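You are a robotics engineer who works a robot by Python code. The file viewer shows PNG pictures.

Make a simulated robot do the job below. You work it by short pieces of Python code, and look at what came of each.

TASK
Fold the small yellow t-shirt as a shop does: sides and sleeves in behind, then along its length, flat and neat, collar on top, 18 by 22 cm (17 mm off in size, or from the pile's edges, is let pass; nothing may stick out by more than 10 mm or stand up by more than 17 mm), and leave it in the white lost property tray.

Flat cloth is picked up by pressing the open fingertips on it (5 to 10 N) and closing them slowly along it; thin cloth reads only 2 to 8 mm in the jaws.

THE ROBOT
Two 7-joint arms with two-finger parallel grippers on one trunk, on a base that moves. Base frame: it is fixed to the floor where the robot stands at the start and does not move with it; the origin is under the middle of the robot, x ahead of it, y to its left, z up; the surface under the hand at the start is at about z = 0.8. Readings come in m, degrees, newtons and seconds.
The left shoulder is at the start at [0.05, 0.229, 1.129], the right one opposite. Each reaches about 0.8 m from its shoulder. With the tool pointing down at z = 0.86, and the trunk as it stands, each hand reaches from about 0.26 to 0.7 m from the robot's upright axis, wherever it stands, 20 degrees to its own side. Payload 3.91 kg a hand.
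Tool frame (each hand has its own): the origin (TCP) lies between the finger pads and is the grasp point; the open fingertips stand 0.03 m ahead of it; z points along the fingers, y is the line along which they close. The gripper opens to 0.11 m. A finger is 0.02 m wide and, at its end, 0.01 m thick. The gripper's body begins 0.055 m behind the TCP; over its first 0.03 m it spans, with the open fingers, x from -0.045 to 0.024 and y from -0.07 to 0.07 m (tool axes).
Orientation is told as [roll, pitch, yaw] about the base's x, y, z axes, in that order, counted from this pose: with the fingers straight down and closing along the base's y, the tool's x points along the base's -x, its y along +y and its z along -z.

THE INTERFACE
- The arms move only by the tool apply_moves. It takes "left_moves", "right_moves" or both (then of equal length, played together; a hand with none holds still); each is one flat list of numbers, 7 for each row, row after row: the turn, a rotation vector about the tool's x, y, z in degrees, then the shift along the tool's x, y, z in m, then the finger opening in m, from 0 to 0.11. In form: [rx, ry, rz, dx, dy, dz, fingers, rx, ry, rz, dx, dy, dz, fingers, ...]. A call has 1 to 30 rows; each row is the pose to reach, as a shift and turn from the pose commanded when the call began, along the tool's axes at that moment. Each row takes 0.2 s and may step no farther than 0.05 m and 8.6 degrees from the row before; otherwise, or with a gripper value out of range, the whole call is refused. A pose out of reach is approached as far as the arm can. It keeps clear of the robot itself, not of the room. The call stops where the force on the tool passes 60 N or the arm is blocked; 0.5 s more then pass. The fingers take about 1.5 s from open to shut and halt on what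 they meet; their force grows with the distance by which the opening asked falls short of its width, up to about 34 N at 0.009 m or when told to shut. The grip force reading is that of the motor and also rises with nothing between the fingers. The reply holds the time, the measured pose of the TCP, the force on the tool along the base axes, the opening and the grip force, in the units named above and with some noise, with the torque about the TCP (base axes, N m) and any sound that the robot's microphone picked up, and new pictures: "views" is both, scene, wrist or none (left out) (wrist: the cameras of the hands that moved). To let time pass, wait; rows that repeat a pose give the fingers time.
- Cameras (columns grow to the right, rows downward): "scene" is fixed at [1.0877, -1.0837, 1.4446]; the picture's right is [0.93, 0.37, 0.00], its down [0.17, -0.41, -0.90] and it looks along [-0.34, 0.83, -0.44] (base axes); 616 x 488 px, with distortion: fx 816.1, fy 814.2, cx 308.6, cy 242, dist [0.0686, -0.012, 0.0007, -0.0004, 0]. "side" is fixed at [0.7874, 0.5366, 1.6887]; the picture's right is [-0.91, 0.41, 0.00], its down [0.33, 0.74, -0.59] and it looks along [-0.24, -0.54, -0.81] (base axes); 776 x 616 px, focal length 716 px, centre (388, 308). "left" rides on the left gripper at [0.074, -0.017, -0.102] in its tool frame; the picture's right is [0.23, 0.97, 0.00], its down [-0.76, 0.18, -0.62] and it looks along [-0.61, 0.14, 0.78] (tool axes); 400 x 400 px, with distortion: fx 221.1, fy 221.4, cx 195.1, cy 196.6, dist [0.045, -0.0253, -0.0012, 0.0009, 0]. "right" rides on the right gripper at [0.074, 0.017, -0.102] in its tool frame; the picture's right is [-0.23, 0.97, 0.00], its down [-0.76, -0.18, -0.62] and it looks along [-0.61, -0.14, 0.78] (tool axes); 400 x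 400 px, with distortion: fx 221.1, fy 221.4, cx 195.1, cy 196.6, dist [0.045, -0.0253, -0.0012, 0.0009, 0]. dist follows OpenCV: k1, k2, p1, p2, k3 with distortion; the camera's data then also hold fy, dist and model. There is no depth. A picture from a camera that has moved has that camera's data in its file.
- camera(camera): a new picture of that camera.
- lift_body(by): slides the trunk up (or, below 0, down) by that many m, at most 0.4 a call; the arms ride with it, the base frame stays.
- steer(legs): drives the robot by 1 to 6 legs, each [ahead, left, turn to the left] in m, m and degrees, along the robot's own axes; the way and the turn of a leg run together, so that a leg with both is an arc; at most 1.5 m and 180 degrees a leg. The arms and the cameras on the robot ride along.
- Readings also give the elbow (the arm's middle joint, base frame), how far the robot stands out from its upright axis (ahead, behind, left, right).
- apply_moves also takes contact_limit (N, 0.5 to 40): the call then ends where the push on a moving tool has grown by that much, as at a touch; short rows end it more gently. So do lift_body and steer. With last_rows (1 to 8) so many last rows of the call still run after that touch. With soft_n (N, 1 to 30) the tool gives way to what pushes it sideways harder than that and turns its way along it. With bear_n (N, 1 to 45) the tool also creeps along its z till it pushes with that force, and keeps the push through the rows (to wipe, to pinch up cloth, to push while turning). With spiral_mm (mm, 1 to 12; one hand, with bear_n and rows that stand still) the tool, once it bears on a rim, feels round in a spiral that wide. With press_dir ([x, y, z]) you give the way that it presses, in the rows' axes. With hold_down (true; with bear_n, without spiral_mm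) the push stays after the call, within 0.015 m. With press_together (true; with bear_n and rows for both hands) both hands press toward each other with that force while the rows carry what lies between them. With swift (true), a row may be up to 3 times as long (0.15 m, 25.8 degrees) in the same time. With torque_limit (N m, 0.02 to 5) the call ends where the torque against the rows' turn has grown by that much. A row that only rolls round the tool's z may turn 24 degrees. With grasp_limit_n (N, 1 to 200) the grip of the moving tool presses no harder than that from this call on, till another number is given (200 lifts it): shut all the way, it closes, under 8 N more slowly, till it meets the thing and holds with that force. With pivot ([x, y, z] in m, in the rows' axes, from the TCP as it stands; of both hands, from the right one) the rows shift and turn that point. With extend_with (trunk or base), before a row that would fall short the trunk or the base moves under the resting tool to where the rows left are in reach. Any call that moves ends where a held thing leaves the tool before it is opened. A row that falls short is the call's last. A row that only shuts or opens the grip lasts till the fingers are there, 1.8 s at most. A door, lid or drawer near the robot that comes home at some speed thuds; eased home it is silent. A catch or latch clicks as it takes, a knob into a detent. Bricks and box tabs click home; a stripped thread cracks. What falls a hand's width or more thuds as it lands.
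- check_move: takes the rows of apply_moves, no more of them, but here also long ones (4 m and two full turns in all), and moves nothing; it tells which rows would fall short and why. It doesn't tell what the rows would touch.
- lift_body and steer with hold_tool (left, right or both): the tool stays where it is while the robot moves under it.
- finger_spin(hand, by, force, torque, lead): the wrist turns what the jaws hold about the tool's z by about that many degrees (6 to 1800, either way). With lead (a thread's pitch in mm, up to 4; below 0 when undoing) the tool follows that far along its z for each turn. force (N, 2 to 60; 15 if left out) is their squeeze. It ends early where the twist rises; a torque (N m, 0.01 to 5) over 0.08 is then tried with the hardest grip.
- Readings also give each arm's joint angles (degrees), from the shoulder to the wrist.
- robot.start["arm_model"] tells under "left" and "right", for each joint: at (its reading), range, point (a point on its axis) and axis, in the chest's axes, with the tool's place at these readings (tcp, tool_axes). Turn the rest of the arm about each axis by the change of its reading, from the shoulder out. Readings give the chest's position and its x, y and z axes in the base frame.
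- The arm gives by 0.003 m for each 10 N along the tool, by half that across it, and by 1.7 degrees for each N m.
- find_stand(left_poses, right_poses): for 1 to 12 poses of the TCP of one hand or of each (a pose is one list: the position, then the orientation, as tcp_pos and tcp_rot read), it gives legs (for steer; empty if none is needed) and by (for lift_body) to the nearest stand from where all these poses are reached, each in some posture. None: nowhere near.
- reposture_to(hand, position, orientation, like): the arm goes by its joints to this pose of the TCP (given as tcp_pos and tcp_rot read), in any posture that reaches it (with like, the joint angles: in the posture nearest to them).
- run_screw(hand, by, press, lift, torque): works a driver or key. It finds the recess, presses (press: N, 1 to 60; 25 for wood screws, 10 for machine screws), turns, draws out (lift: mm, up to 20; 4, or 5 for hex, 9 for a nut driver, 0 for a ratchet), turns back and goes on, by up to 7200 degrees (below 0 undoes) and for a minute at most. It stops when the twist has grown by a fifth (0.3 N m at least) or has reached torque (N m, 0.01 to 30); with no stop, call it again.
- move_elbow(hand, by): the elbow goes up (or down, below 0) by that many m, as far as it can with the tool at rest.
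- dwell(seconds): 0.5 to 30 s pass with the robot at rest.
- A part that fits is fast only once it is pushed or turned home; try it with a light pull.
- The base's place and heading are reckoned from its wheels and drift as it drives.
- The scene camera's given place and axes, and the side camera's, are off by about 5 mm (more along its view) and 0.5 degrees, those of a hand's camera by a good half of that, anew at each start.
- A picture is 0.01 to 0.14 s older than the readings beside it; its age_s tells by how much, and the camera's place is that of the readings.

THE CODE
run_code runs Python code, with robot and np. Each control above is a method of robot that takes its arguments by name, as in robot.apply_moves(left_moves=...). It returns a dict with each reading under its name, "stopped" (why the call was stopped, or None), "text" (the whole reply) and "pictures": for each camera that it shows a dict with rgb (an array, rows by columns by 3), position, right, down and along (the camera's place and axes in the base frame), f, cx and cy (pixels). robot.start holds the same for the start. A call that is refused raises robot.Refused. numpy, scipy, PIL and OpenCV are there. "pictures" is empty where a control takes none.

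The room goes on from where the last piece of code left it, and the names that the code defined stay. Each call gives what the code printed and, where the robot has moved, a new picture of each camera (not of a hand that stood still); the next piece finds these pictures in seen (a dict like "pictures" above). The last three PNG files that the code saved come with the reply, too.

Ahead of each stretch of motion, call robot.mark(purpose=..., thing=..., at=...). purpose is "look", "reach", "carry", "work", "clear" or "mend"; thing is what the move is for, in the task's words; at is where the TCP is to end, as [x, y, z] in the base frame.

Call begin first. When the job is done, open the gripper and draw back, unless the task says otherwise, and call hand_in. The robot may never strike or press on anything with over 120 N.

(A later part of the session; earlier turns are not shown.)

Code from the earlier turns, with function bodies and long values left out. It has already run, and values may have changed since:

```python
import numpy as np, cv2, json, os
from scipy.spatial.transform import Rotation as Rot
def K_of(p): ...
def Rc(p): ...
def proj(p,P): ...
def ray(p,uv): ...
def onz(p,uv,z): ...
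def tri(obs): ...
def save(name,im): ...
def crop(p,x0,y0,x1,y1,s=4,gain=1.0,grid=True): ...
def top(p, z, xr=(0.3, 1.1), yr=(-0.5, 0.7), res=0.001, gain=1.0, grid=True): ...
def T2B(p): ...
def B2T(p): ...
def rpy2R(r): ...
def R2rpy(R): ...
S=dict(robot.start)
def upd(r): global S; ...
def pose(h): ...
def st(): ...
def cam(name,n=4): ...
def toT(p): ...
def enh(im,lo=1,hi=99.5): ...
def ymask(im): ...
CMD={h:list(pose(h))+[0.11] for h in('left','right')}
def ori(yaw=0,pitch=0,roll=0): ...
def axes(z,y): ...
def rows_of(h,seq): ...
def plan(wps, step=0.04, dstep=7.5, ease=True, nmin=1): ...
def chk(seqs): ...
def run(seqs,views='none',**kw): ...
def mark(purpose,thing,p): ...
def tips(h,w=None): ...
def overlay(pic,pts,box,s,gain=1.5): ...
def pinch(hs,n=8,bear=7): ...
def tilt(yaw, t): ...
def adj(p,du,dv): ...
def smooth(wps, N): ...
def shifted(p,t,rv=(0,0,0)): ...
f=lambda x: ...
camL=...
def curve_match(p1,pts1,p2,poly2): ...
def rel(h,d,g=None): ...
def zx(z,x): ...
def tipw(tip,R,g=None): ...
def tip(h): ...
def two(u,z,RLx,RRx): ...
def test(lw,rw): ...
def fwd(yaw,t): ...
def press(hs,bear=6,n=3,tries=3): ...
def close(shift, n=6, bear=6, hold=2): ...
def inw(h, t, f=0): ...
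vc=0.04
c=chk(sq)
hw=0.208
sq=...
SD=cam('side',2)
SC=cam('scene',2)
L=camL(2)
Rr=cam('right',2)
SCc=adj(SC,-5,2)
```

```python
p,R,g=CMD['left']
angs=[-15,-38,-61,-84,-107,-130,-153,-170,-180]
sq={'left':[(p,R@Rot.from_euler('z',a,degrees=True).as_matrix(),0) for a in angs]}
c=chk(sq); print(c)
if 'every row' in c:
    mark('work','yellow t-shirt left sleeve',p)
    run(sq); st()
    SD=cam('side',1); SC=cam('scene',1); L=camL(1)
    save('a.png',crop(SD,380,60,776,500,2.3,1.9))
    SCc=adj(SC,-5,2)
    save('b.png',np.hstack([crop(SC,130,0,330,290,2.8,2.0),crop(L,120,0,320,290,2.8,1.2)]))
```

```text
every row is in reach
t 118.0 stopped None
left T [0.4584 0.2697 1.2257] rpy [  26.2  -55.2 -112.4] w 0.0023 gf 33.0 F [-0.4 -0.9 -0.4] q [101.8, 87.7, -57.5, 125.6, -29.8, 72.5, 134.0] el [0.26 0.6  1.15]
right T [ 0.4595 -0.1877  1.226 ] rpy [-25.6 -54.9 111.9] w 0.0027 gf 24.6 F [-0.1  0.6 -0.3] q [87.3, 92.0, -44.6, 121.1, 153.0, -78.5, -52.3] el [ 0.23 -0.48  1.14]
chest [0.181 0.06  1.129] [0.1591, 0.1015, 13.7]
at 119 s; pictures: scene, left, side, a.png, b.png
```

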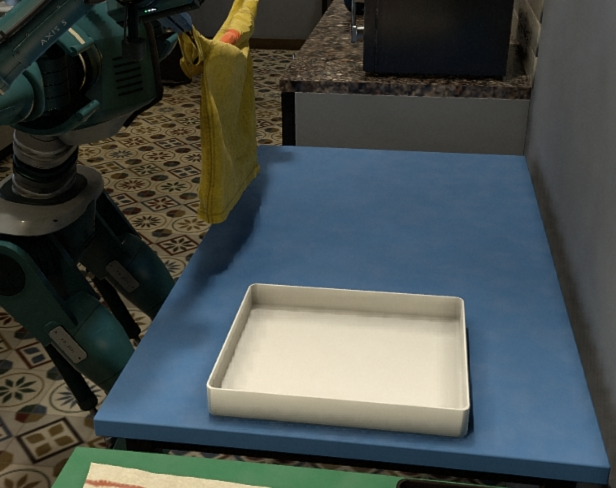

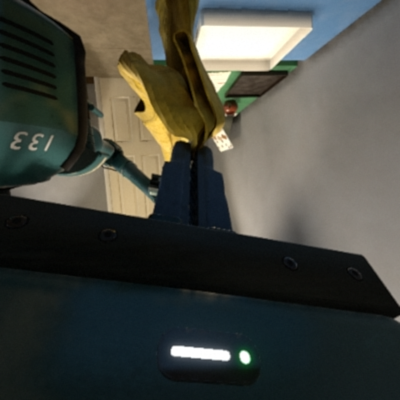

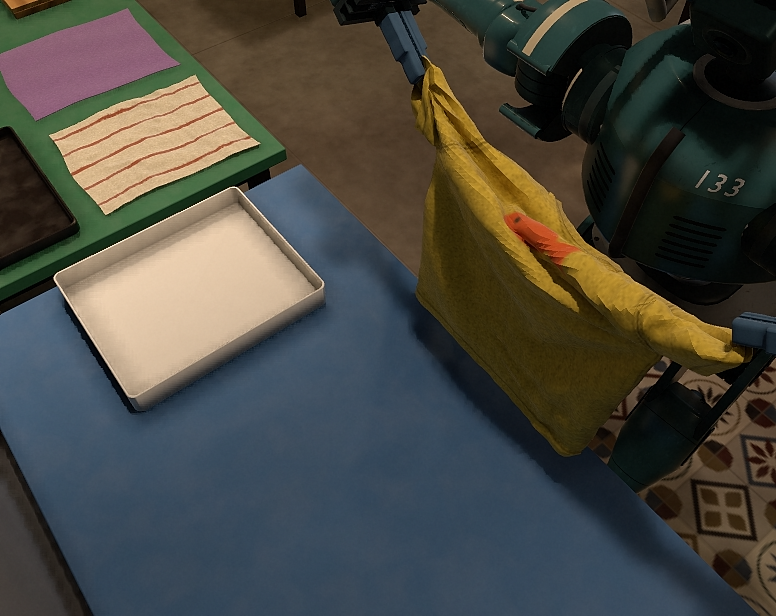

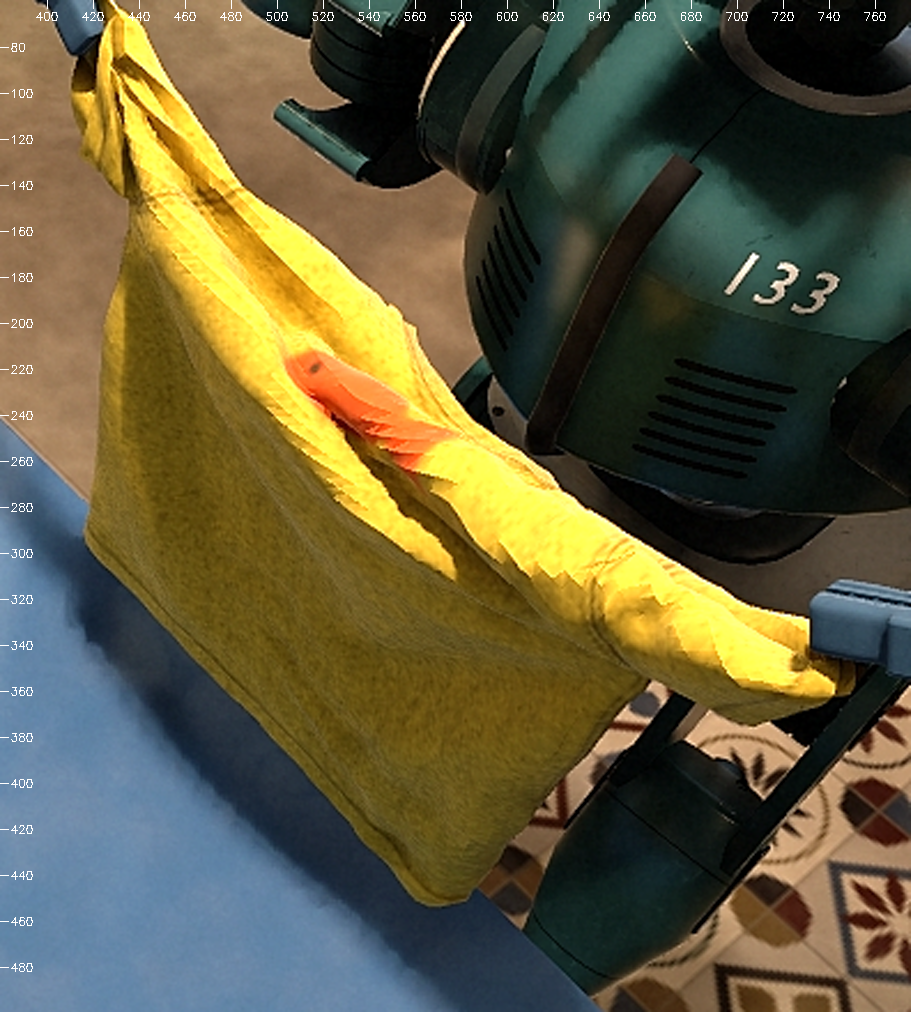

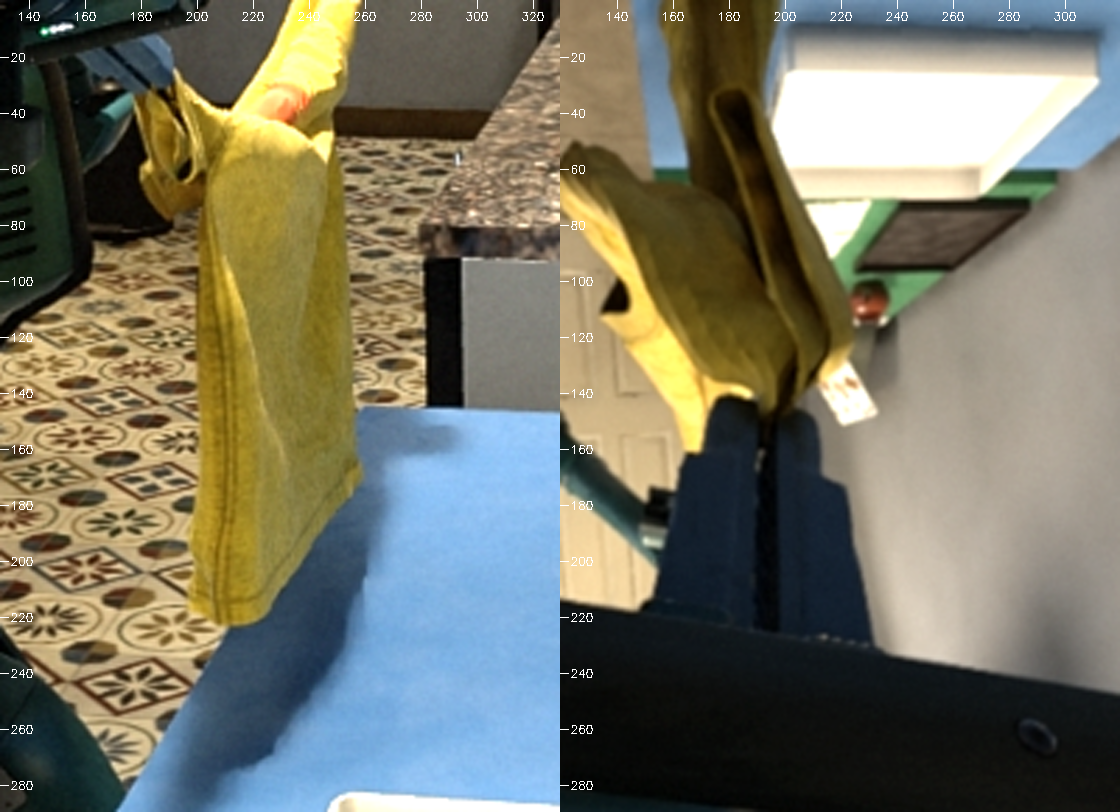

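```python
FL=Rot.from_euler('z',-180,degrees=True).as_matrix()
def both(u,z,t,f,hw=0.22,vc=0.04): return tipw([u,vc+hw,z],inw('left',t,f)@FL,0),tipw([u,vc-hw,z],inw('right',t,f),0)
def chain(*stages):
    keep={h:list(CMD[h]) for h in CMD}; out={}
    try:
        for f in stages:
            s=f()
            for h in s: out.setdefault(h,[]).extend(s[h]); CMD[h]=list(s[h][-1])
    finally:
        for h in CMD: CMD[h]=keep[h]
    return out
def W(l): return {'left':[x[0] for x in l],'right':[x[1] for x in l]}
SD=cam('side',1); SC=cam('scene',1); SCc=adj(SC,-5,2)
print(tri([(SCc,(212,223)),(SD,(417,297))]),tri([(SCc,(256,170)),(SD,(568,453))]))
sq=chain(lambda: smooth(W([both(0.425,1.152,56,15)]),6),
         lambda: smooth(W([both(0.48,1.128,52,15),both(0.55,1.08,45,15),both(0.765,0.895,28,12)]),19))
c=chk(sq); print(c)
if 'every row' in c:
    mark('work','yellow t-shirt',sq['left'][-1][0])
    run(sq); st()
    SD=cam('side',2); SC=cam('scene',2); L=camL(1); Rr=cam('right',1)
    save('a.png',crop(SD,230,280,680,616,2.3,1.8))
    save('b.png',crop(SC,190,110,470,300,3.8,1.8))
```

```text
(array([ 0.47995349, -0.12700474,  0.88188805]), [array([2.9, 1.5]), array([ 2.6, -2.7])]) (array([0.48683262, 0.16939477, 0.86697716]), [array([-1.4, -0.7]), array([-1.7,  1.8])])
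every row is in reach
off left [-0.0001 -0.0014 -0.0046] 0.7
t 123.9 stopped None
left T [0.7603 0.2703 0.912 ] rpy [ 13.  -27.6 -96.5] w 0.0023 gf 33.2 F [-0.3 -1.1 -0.1] q [78.9, 45.5, -82.1, 76.4, -76.9, 65.3, 112.4] el [0.46 0.5  1.09]
right T [ 0.7608 -0.1911  0.9127] rpy [-13.  -27.2  96.1] w 0.0027 gf 24.6 F [-0.3  0.7 -0.3] q [71.8, 47.4, -69.7, 74.1, 98.3, -72.1, -71.8] el [ 0.45 -0.38  1.07]
chest [0.181 0.06  1.13 ] [0.1591, 0.1015, 13.7]
at 124 s; pictures: scene, right, left, side, a.png, b.png
```

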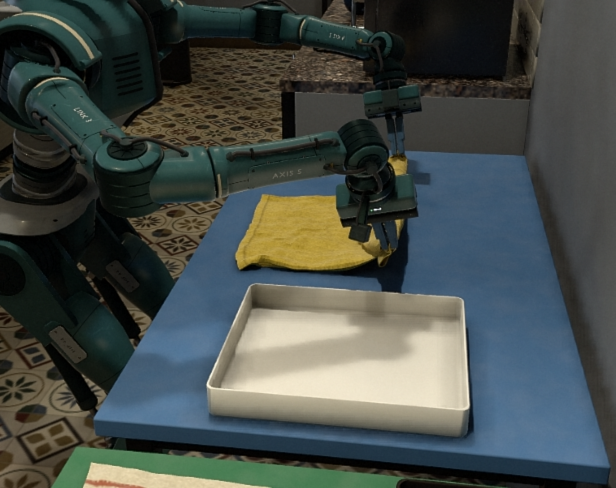

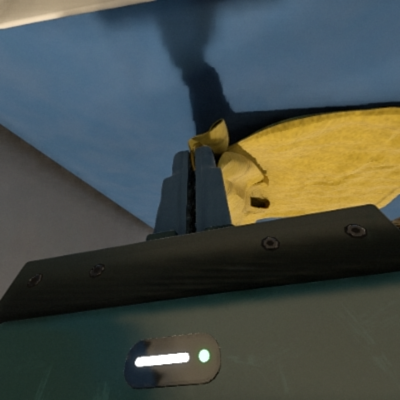

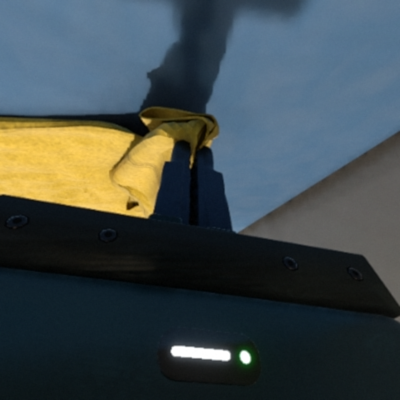

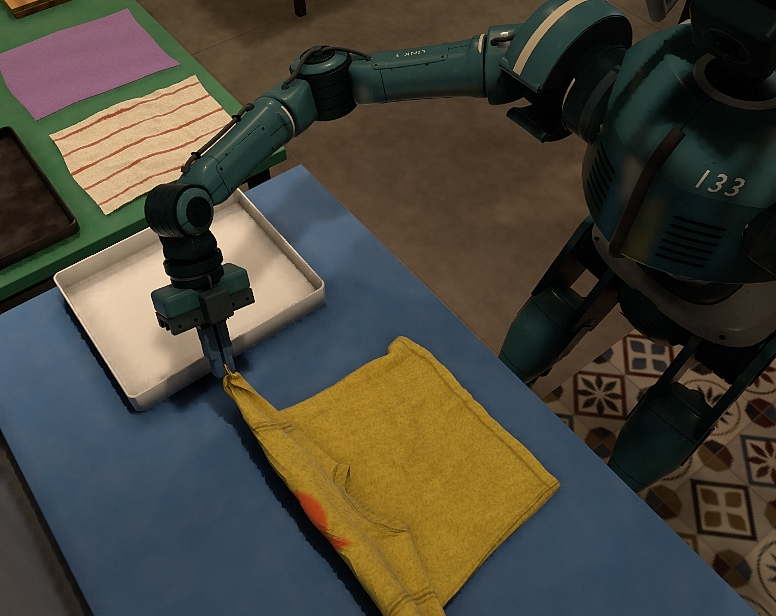

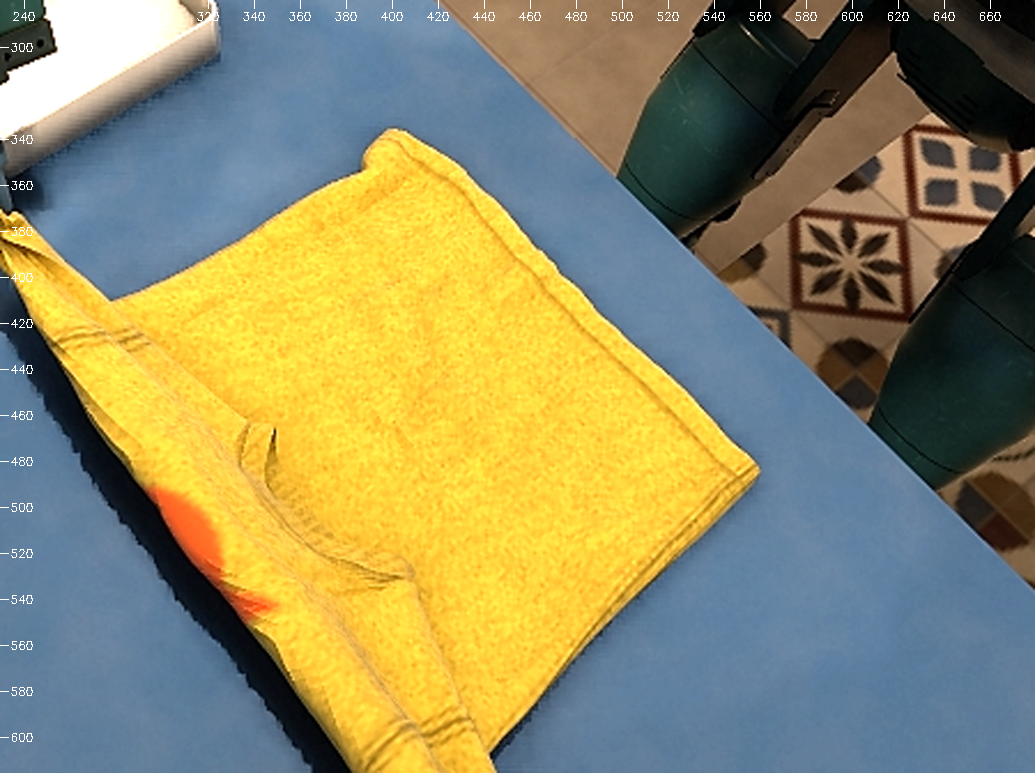

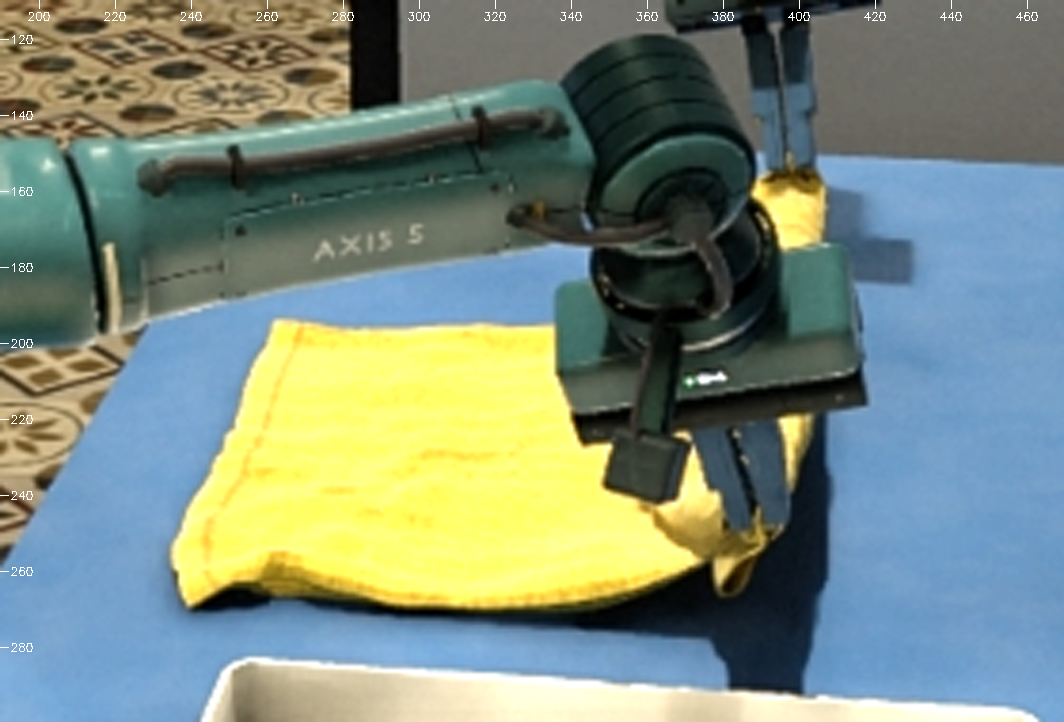

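```python
print(onz(SD,[(560,483),(401,336),(389,352)],0.803).round(3))
sq=smooth(W([both(0.80,0.865,28,5),both(0.822,0.822,28,3)]),7)
c=chk(sq); print(c)
if 'every row' in c:
    mark('work','yellow t-shirt',sq['left'][-1][0])
    run(sq); st()
    SD=cam('side',2); SC=cam('scene',2); L=camL(2); Rr=cam('right',2)
    save('a.png',crop(SD,170,300,620,616,2.3,1.6))
    save('b.png',np.hstack([crop(L,60,60,300,240,2.6,1.0),crop(Rr,100,60,340,240,2.6,1.3)]))
```

```text
[[ 0.491  0.179  0.803]
 [ 0.511 -0.128  0.803]
 [ 0.543 -0.117  0.803]]
every row is in reach
t 126.5 stopped None
left T [0.8204 0.2727 0.8451] rpy [  3.7 -27.9 -91.6] w 0.0023 gf 33.4 F [-0.4 -0.9  1.3] q [76.1, 23.3, -81.4, 33.4, -71.6, 74.5, 93.2] el [0.52 0.39 1.06]
right T [ 0.8204 -0.1906  0.8403] rpy [ -3.2 -27.4  91.6] w 0.0027 gf 23.5 F [-0.1  0.8  0.3] q [73.9, 22.3, -70.0, 25.7, 99.1, -79.9, -93.2] el [ 0.52 -0.27  1.06]
chest [0.181 0.06  1.13 ] [0.1591, 0.1015, 13.7]
at 126 s; pictures: scene, right, left, side, a.png, b.png
```

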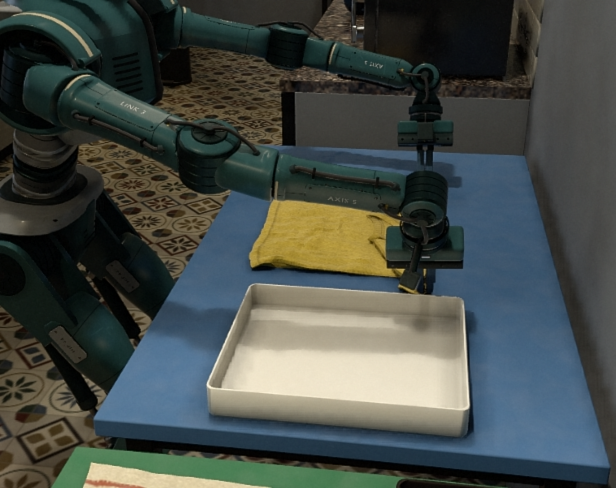

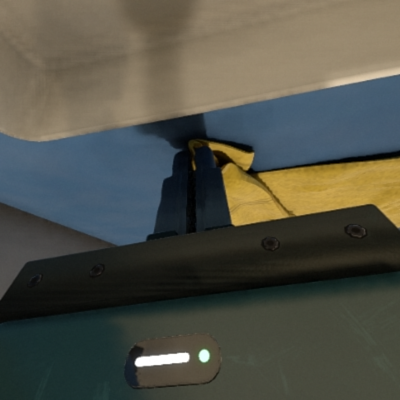

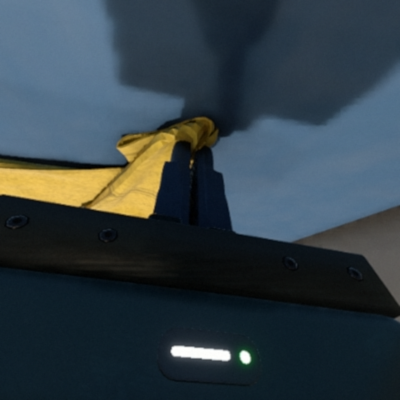

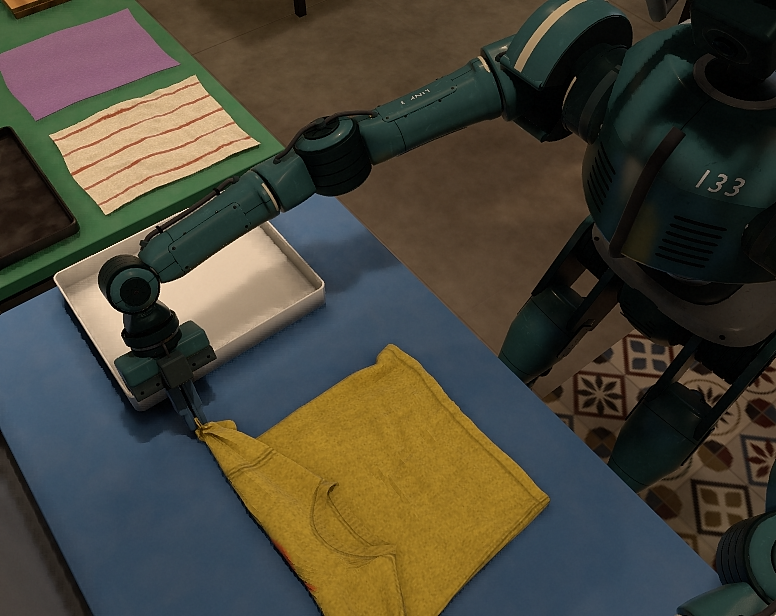

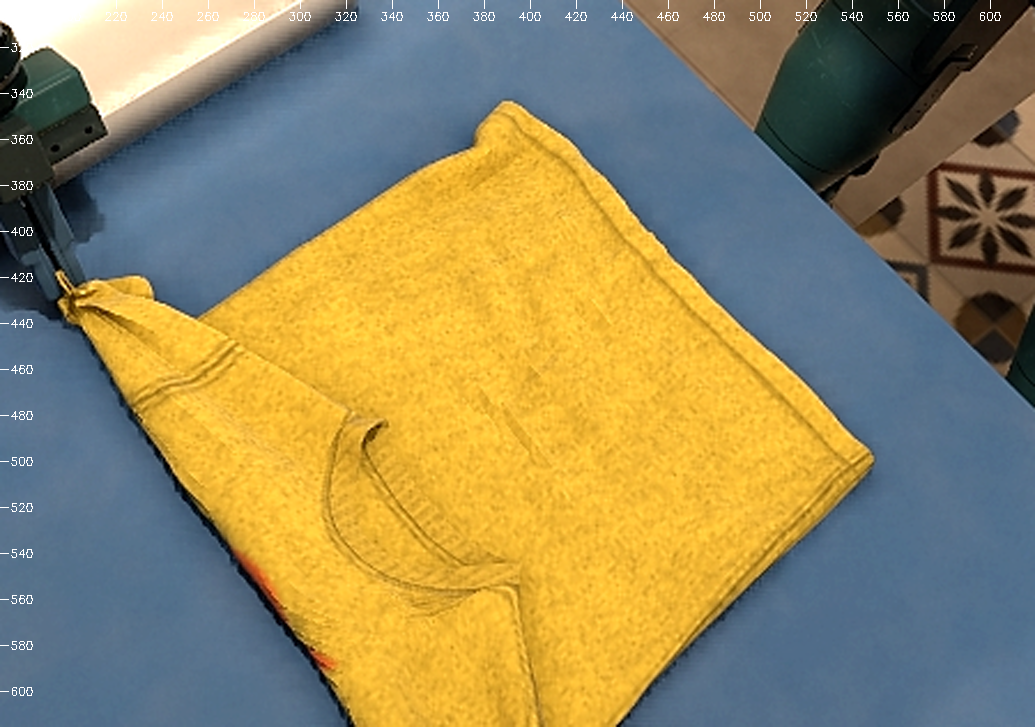

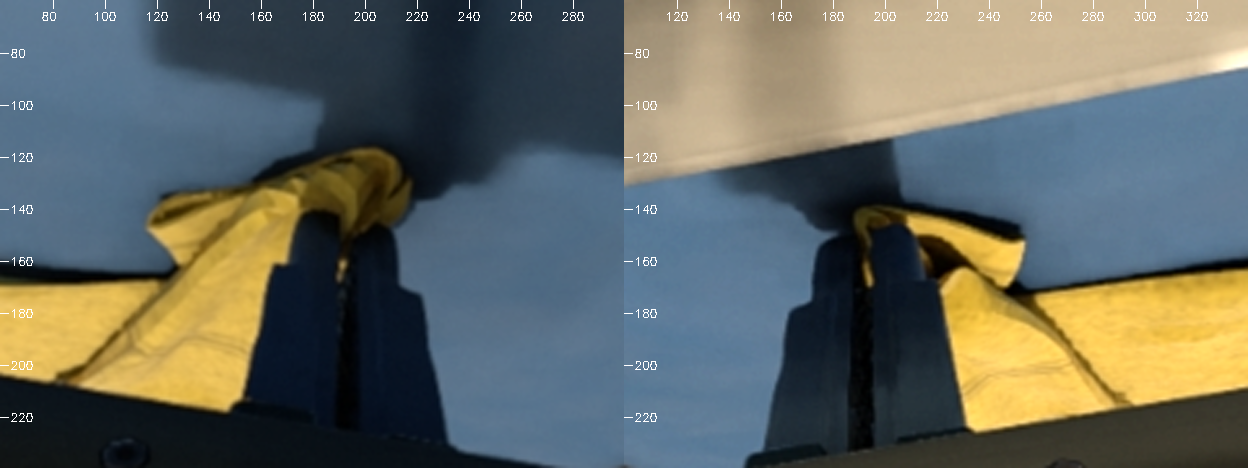

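```python
SD0=SD
print(onz(SD,[(336,483),(322,482),(395,545),(393,557),(352,520),(325,535),(345,552)],0.812).round(3))
print(onz(SD,[(549,499),(389,344),(470,424)],0.803).round(3))
pl,Rl,_=CMD['left']; pr,Rq,_=CMD['right']
sq=chain(lambda: {'left':[(pl,Rl,0.02),(pl+[0,0.003,0.006],Rl,0.03)],'right':[(pr,Rq,0.02),(pr+[0,-0.003,0.006],Rq,0.03)]},
         lambda: plan({'left':[(pl+[0,0.012,0.06],Rl,0.035),([0.745,0.075,0.94],ori(-90),0.04)],'right':[(pr+[-0.003,-0.01,0.06],Rq,0.035),([0.525,0.0,0.94],ori(90),0.04)]}))
c=chk(sq); print(len(sq['left']),c)
if 'every row' in c:
    mark('reach','yellow t-shirt collar and hem',[0.745,0.075,0.94])
    run(sq); st()
    SD=cam('side',3); SC=cam('scene',3); L=camL(3); Rr=cam('right',3)
    save('a.png',crop(L,40,0,360,230,3.3,1.0))
    save('b.png',crop(Rr,40,0,360,230,3.3,1.3))
    save('c.png',crop(SC,210,150,480,310,4,1.5))
```

```text
[[ 0.723  0.004  0.812]
 [ 0.736 -0.008  0.812]
 [ 0.712  0.114  0.812]
 [ 0.723  0.124  0.812]
 [ 0.735  0.056  0.812]
 [ 0.773  0.051  0.812]
 [ 0.765  0.083  0.812]]
[[ 0.517  0.186  0.803]
 [ 0.534 -0.128  0.803]
 [ 0.527  0.044  0.803]]
18 every row is in reach
t 131.3 stopped None
left T [0.7457 0.0756 0.94  ] rpy [ -0.    0.1 -89.7] w 0.0394 gf 0.0 F [-0.1 -0.2  0.1] q [93.3, 4.9, -96.2, 56.1, -84.0, 87.0, 141.2] el [0.54 0.3  1.14]
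right T [0.5259 0.001  0.9363] rpy [ 0.3  0.1 90.1] w 0.0386 gf 0.1 F [0. 0. 0.] q [85.2, 28.2, -85.5, 119.6, 87.7, -94.1, 1.0] el [ 0.51 -0.3   1.11]
chest [0.181 0.06  1.128] [0.1591, 0.1015, 13.7]
at 131 s; pictures: scene, right, left, side, a.png, b.png, c.png
```

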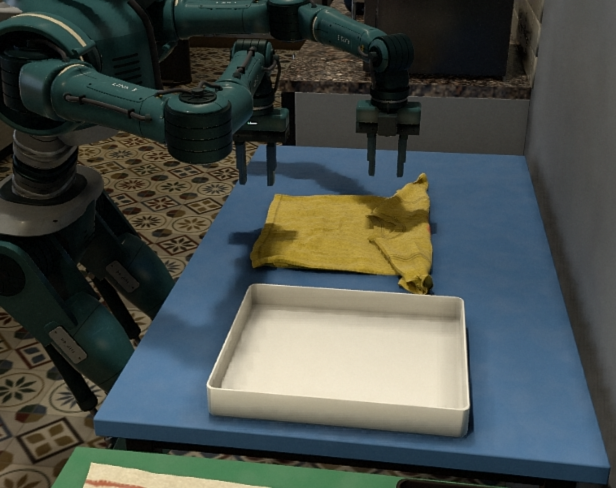

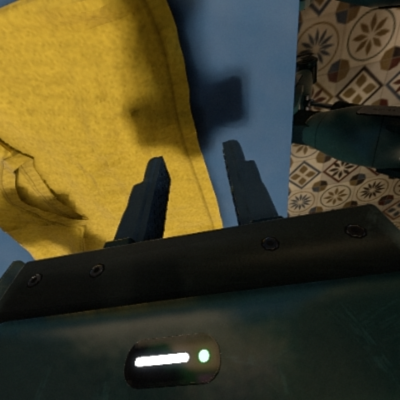

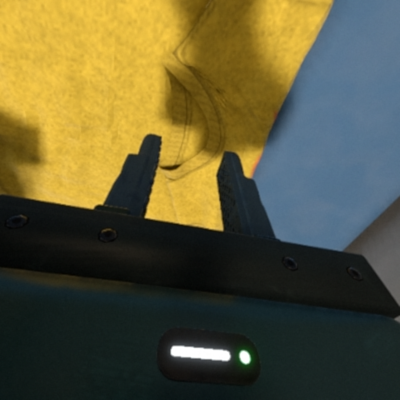

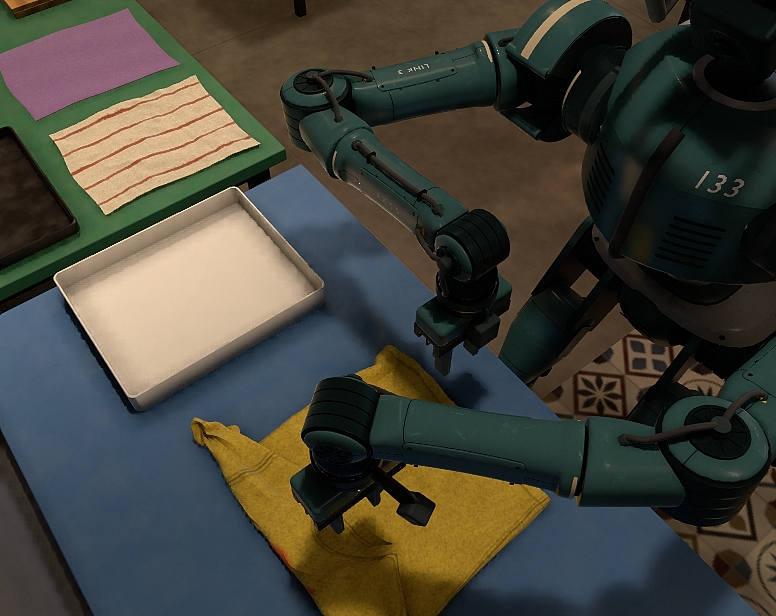

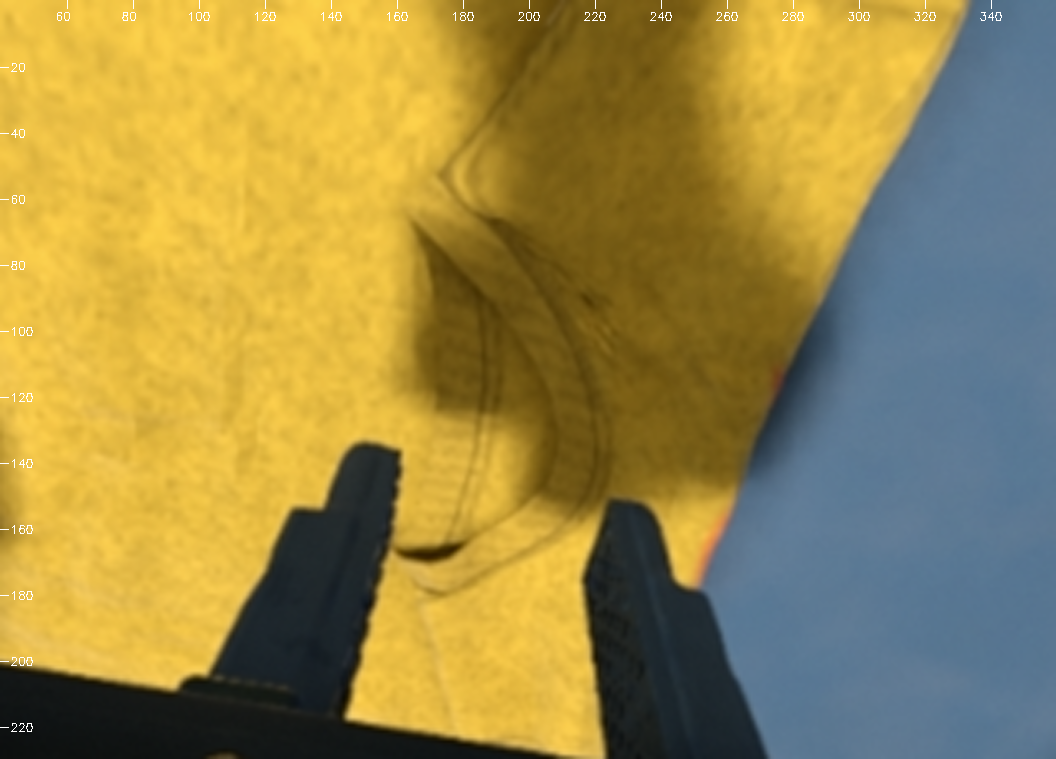

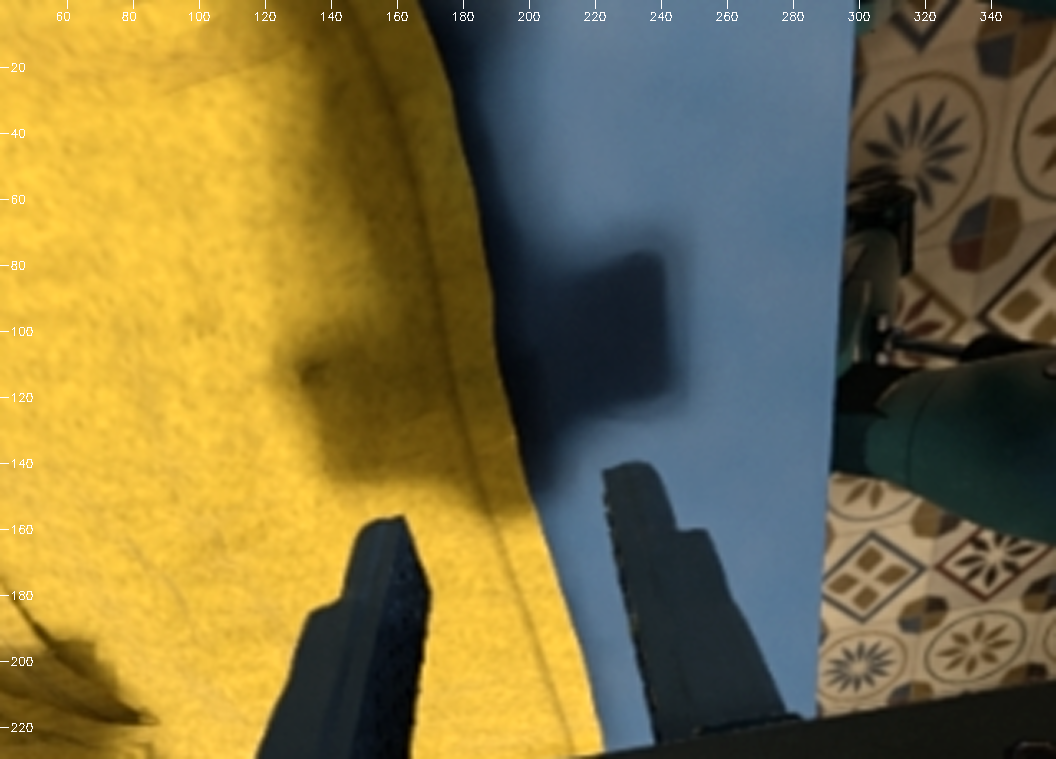

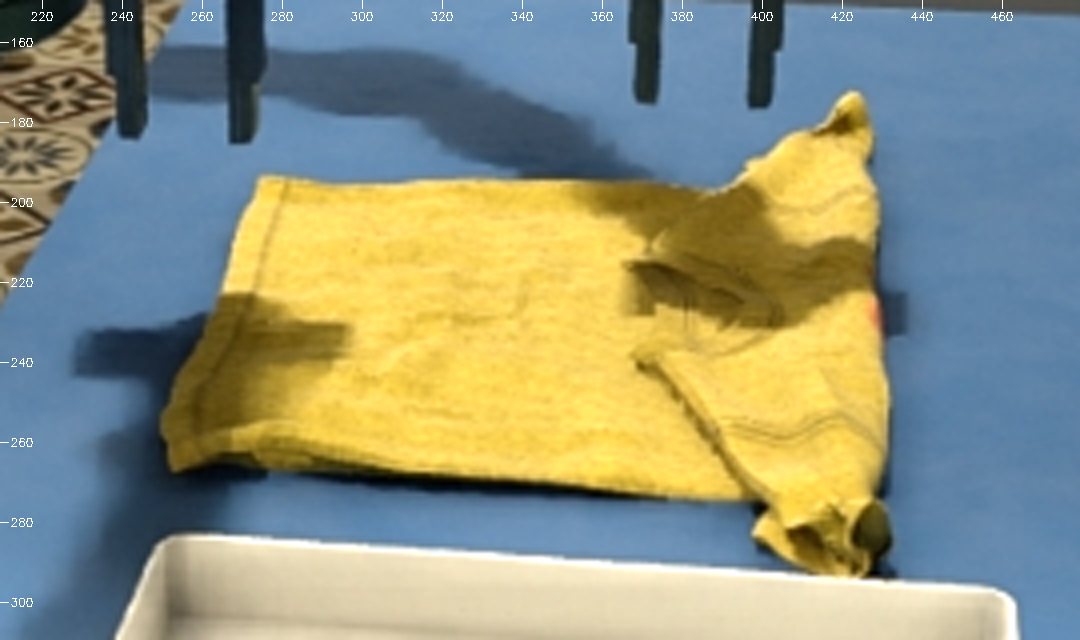

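```python
SDc=adj(SD0,1,3.5); SCc=adj(SC,-4,3)
save('a.png',crop(SD0,295,465,415,580,8,1.5))
print('Lneck',tri([(L,(164,66)),(SDc,(396,545))]), tri([(L,(164,66)),(Rr,(88,218))]),tri([(L,(164,66)),(SCc,(370,216))]))
print('Rneck',tri([(L,(159,166)),(SDc,(337,483))]),tri([(L,(159,166)),(SCc,(369,239))]))
print('L seam end',tri([(L,(174,53)),(SDc,(392,556))]))
for X,q,e in curve_match(L,[(190,92),(204,115),(208,135),(205,150),(185,164)],SDc,[(337,483),(329,490),(326,503),(331,520),(342,536),(360,545),(396,545)]): print('front edge',X.round(4),q,e)
for z in (0.81,0.82): print(z,onz(L,[(208,135),(221,135),(165,110),(187,110),(277,113)],z).round(3).tolist())
print('hem',onz(Rr,[(166,0),(180,50),(190,100),(202,155),(222,225)],0.803).round(3).tolist())
```

```text
Lneck (array([0.71057204, 0.10612226, 0.80829411]), [array([-1.7, -4.7]), array([-2.9, -1. ])]) (array([0.70944395, 0.10603855, 0.80813752]), [array([-3., -5.]), array([-3.3, -1.1])]) (array([0.71599908, 0.10368362, 0.81226692]), [array([3.4, 0.8]), array([-1.6, -0.2])])
Rneck (array([0.72204769, 0.00324592, 0.81800644]), [array([-0.6,  0.3]), array([-0.2,  0.6])]) (array([7.23504082e-01, 7.91667495e-04, 8.13087304e-01]), [array([0.9, 0.1]), array([-0.6, -0.1])])
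L seam end (array([0.71878483, 0.11373613, 0.79673004]), [array([-0.3, -0.6]), array([-0.4, -0. ])])
front edge [0.74   0.0907 0.8218] [366. 545.] 0.1
front edge [0.7553 0.0809 0.8443] [350. 540.] 0.2
front edge [0.7619 0.0687 0.8558] [339. 532.] 0.0
front edge [0.7623 0.0566 0.8609] [333. 523.] 0.1
front edge [0.7503 0.0216 0.832 ] [326. 503.] 0.2
0.81 [[0.769, 0.05, 0.81], [0.783, 0.054, 0.81], [0.719, 0.065, 0.81], [0.741, 0.071, 0.81], [0.831, 0.089, 0.81]]
0.82 [[0.768, 0.054, 0.82], [0.781, 0.058, 0.82], [0.72, 0.069, 0.82], [0.741, 0.074, 0.82], [0.827, 0.091, 0.82]]
hem [[0.528, -0.088, 0.803], [0.526, -0.054, 0.803], [0.527, -0.012, 0.803], [0.528, 0.051, 0.803], [0.523, 0.172, 0.803]]
at 131 s; pictures: a.png
```

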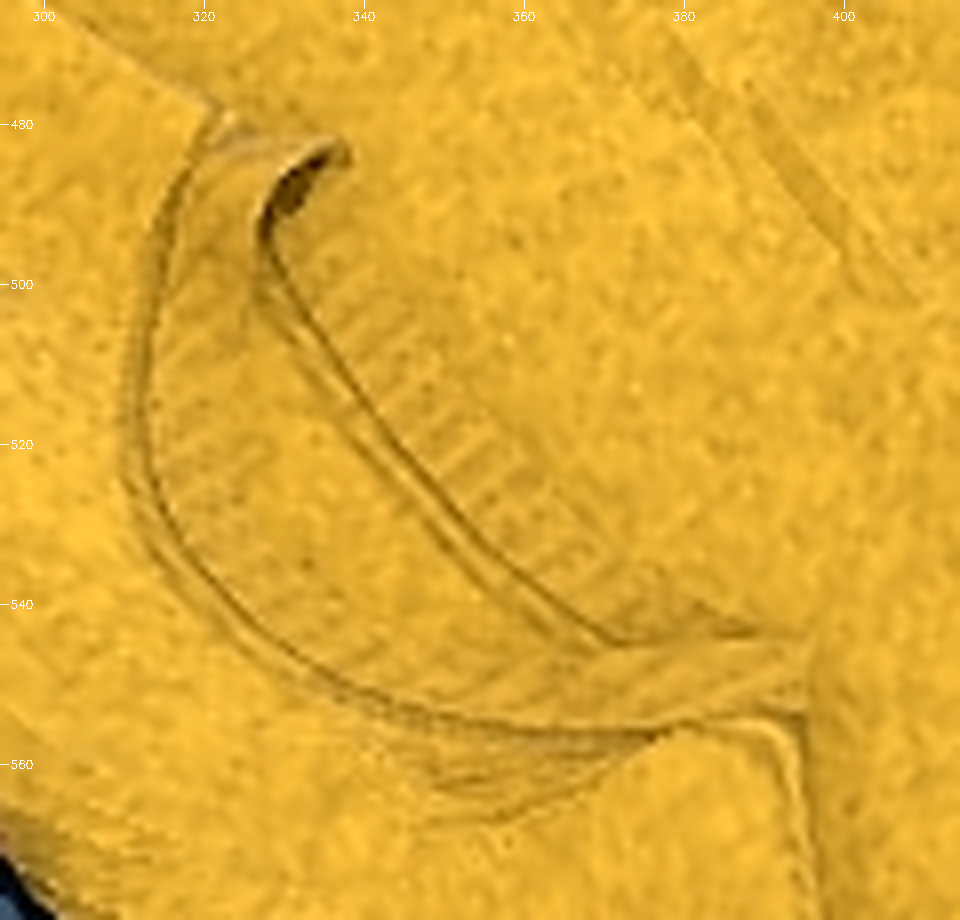

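```python
gl=np.array([0.729,-0.001,0.8425]); gr=np.array([0.536,0.03,0.836])
sq=plan({'left':[(gl+[0,0.005,0.035],ori(-90),0.036),(gl,None,0.036)],'right':[(gr+[0,-0.003,0.035],ori(90),0.038),(gr,None,0.038)]},step=0.025)
c=chk(sq); print(c)
if 'every row' in c:
    mark('reach','yellow t-shirt collar and hem',gl)
    run(sq); st()
    press(['right'],5)
    L=camL(2); Rr=cam('right',2)
    save('a.png',np.hstack([crop(L,110,80,280,220,3.7,1.1),crop(Rr,110,80,280,220,3.7,1.6)]))
```

```text
every row is in reach
t 133.2 stopped None
left T [ 0.7297 -0.001   0.8424] rpy [  0.3   0.1 -89.7] w 0.0363 gf 0.0 F [-0.3 -0.3  0.2] q [83.1, -9.5, -100.1, 41.9, -88.1, 78.9, 142.2] el [0.53 0.22 1.09]
right T [0.5357 0.0303 0.8328] rpy [ 0.3  0.2 90.2] w 0.0386 gf 0.1 F [0.  0.1 0.1] q [75.0, 22.1, -94.3, 110.5, 73.8, -86.0, -0.7] el [ 0.51 -0.27  1.05]
chest [0.181 0.06  1.128] [0.1591, 0.1015, 13.7]
press {'right': (np.float64(0.8299), array([-1. , -0.7,  6.6]))}
at 134 s; pictures: scene, right, left, side, a.png
```

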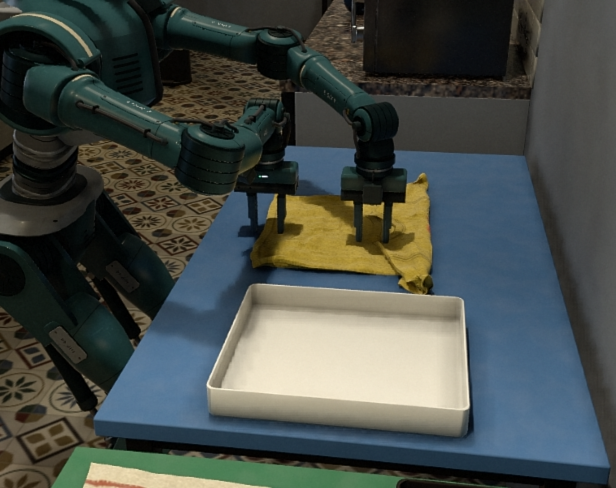

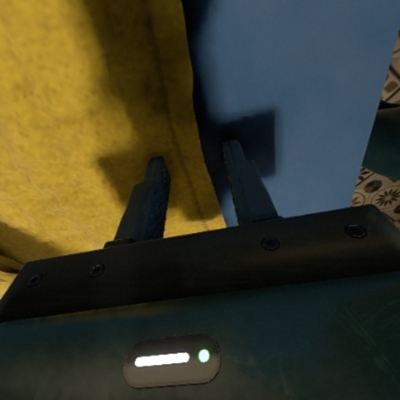

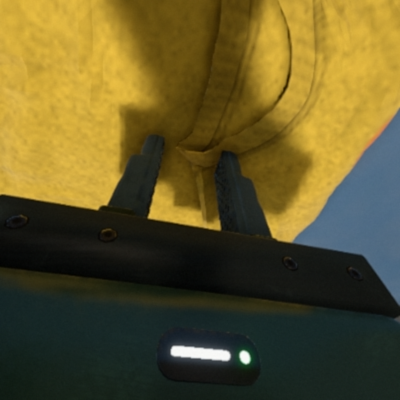

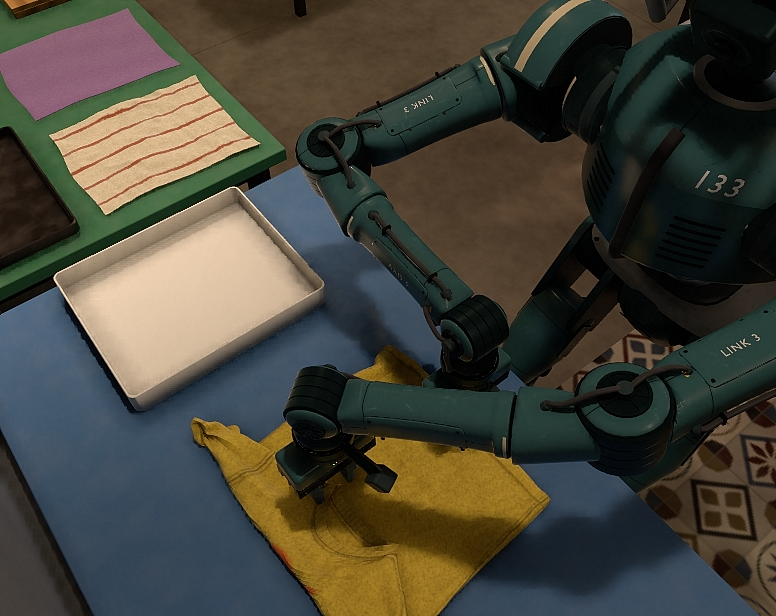

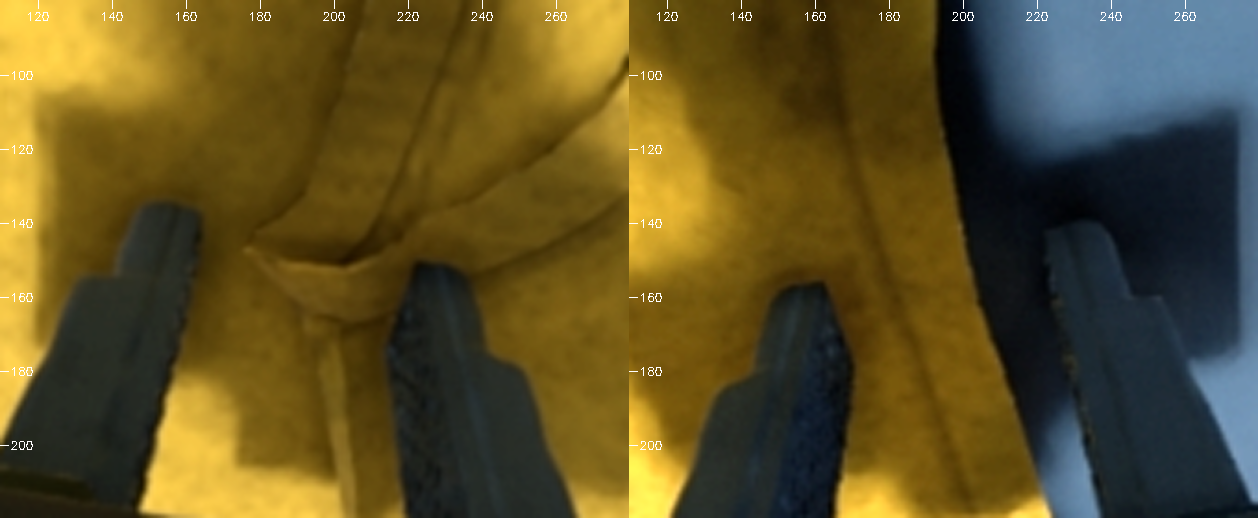

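```python
t0=S['t']; close({'right':-0.012},n=4,bear=5,hold=1); print(S['t']-t0)
p,R,g=CMD['left']
seq=[(p+R@[0,-0.012*k/4,0],R,g*(1-k/4)) for k in range(1,5)]; seq+=[seq[-1]]
t0=S['t']; run({'left':seq}); print(S['t']-t0); st()
L=camL(2); Rr=cam('right',2)
save('a.png',np.hstack([crop(L,110,80,280,220,3.7,1.1),crop(Rr,110,80,280,220,3.7,1.6)]))
```

```text
1.4000000000000057
1.799999999999983
t 137.2 stopped None
left T [ 7.176e-01 -4.000e-04  8.421e-01] rpy [  0.4   0.  -89.9] w 0.0023 gf 14.2 F [-0.6 -0.2  2.8] q [83.6, -7.2, -100.4, 48.0, -88.7, 78.4, 145.7] el [0.53 0.23 1.09]
right T [0.5479 0.0307 0.8301] rpy [ 0.4  0.3 89.9] w 0.0027 gf 5.9 F [-1.  -0.1  4.5] q [74.9, 21.7, -94.1, 107.7, 74.1, -85.6, -2.8] el [ 0.52 -0.27  1.05]
chest [0.181 0.06  1.128] [0.1591, 0.1015, 13.7]
at 137 s; pictures: scene, right, left, side, a.png
```

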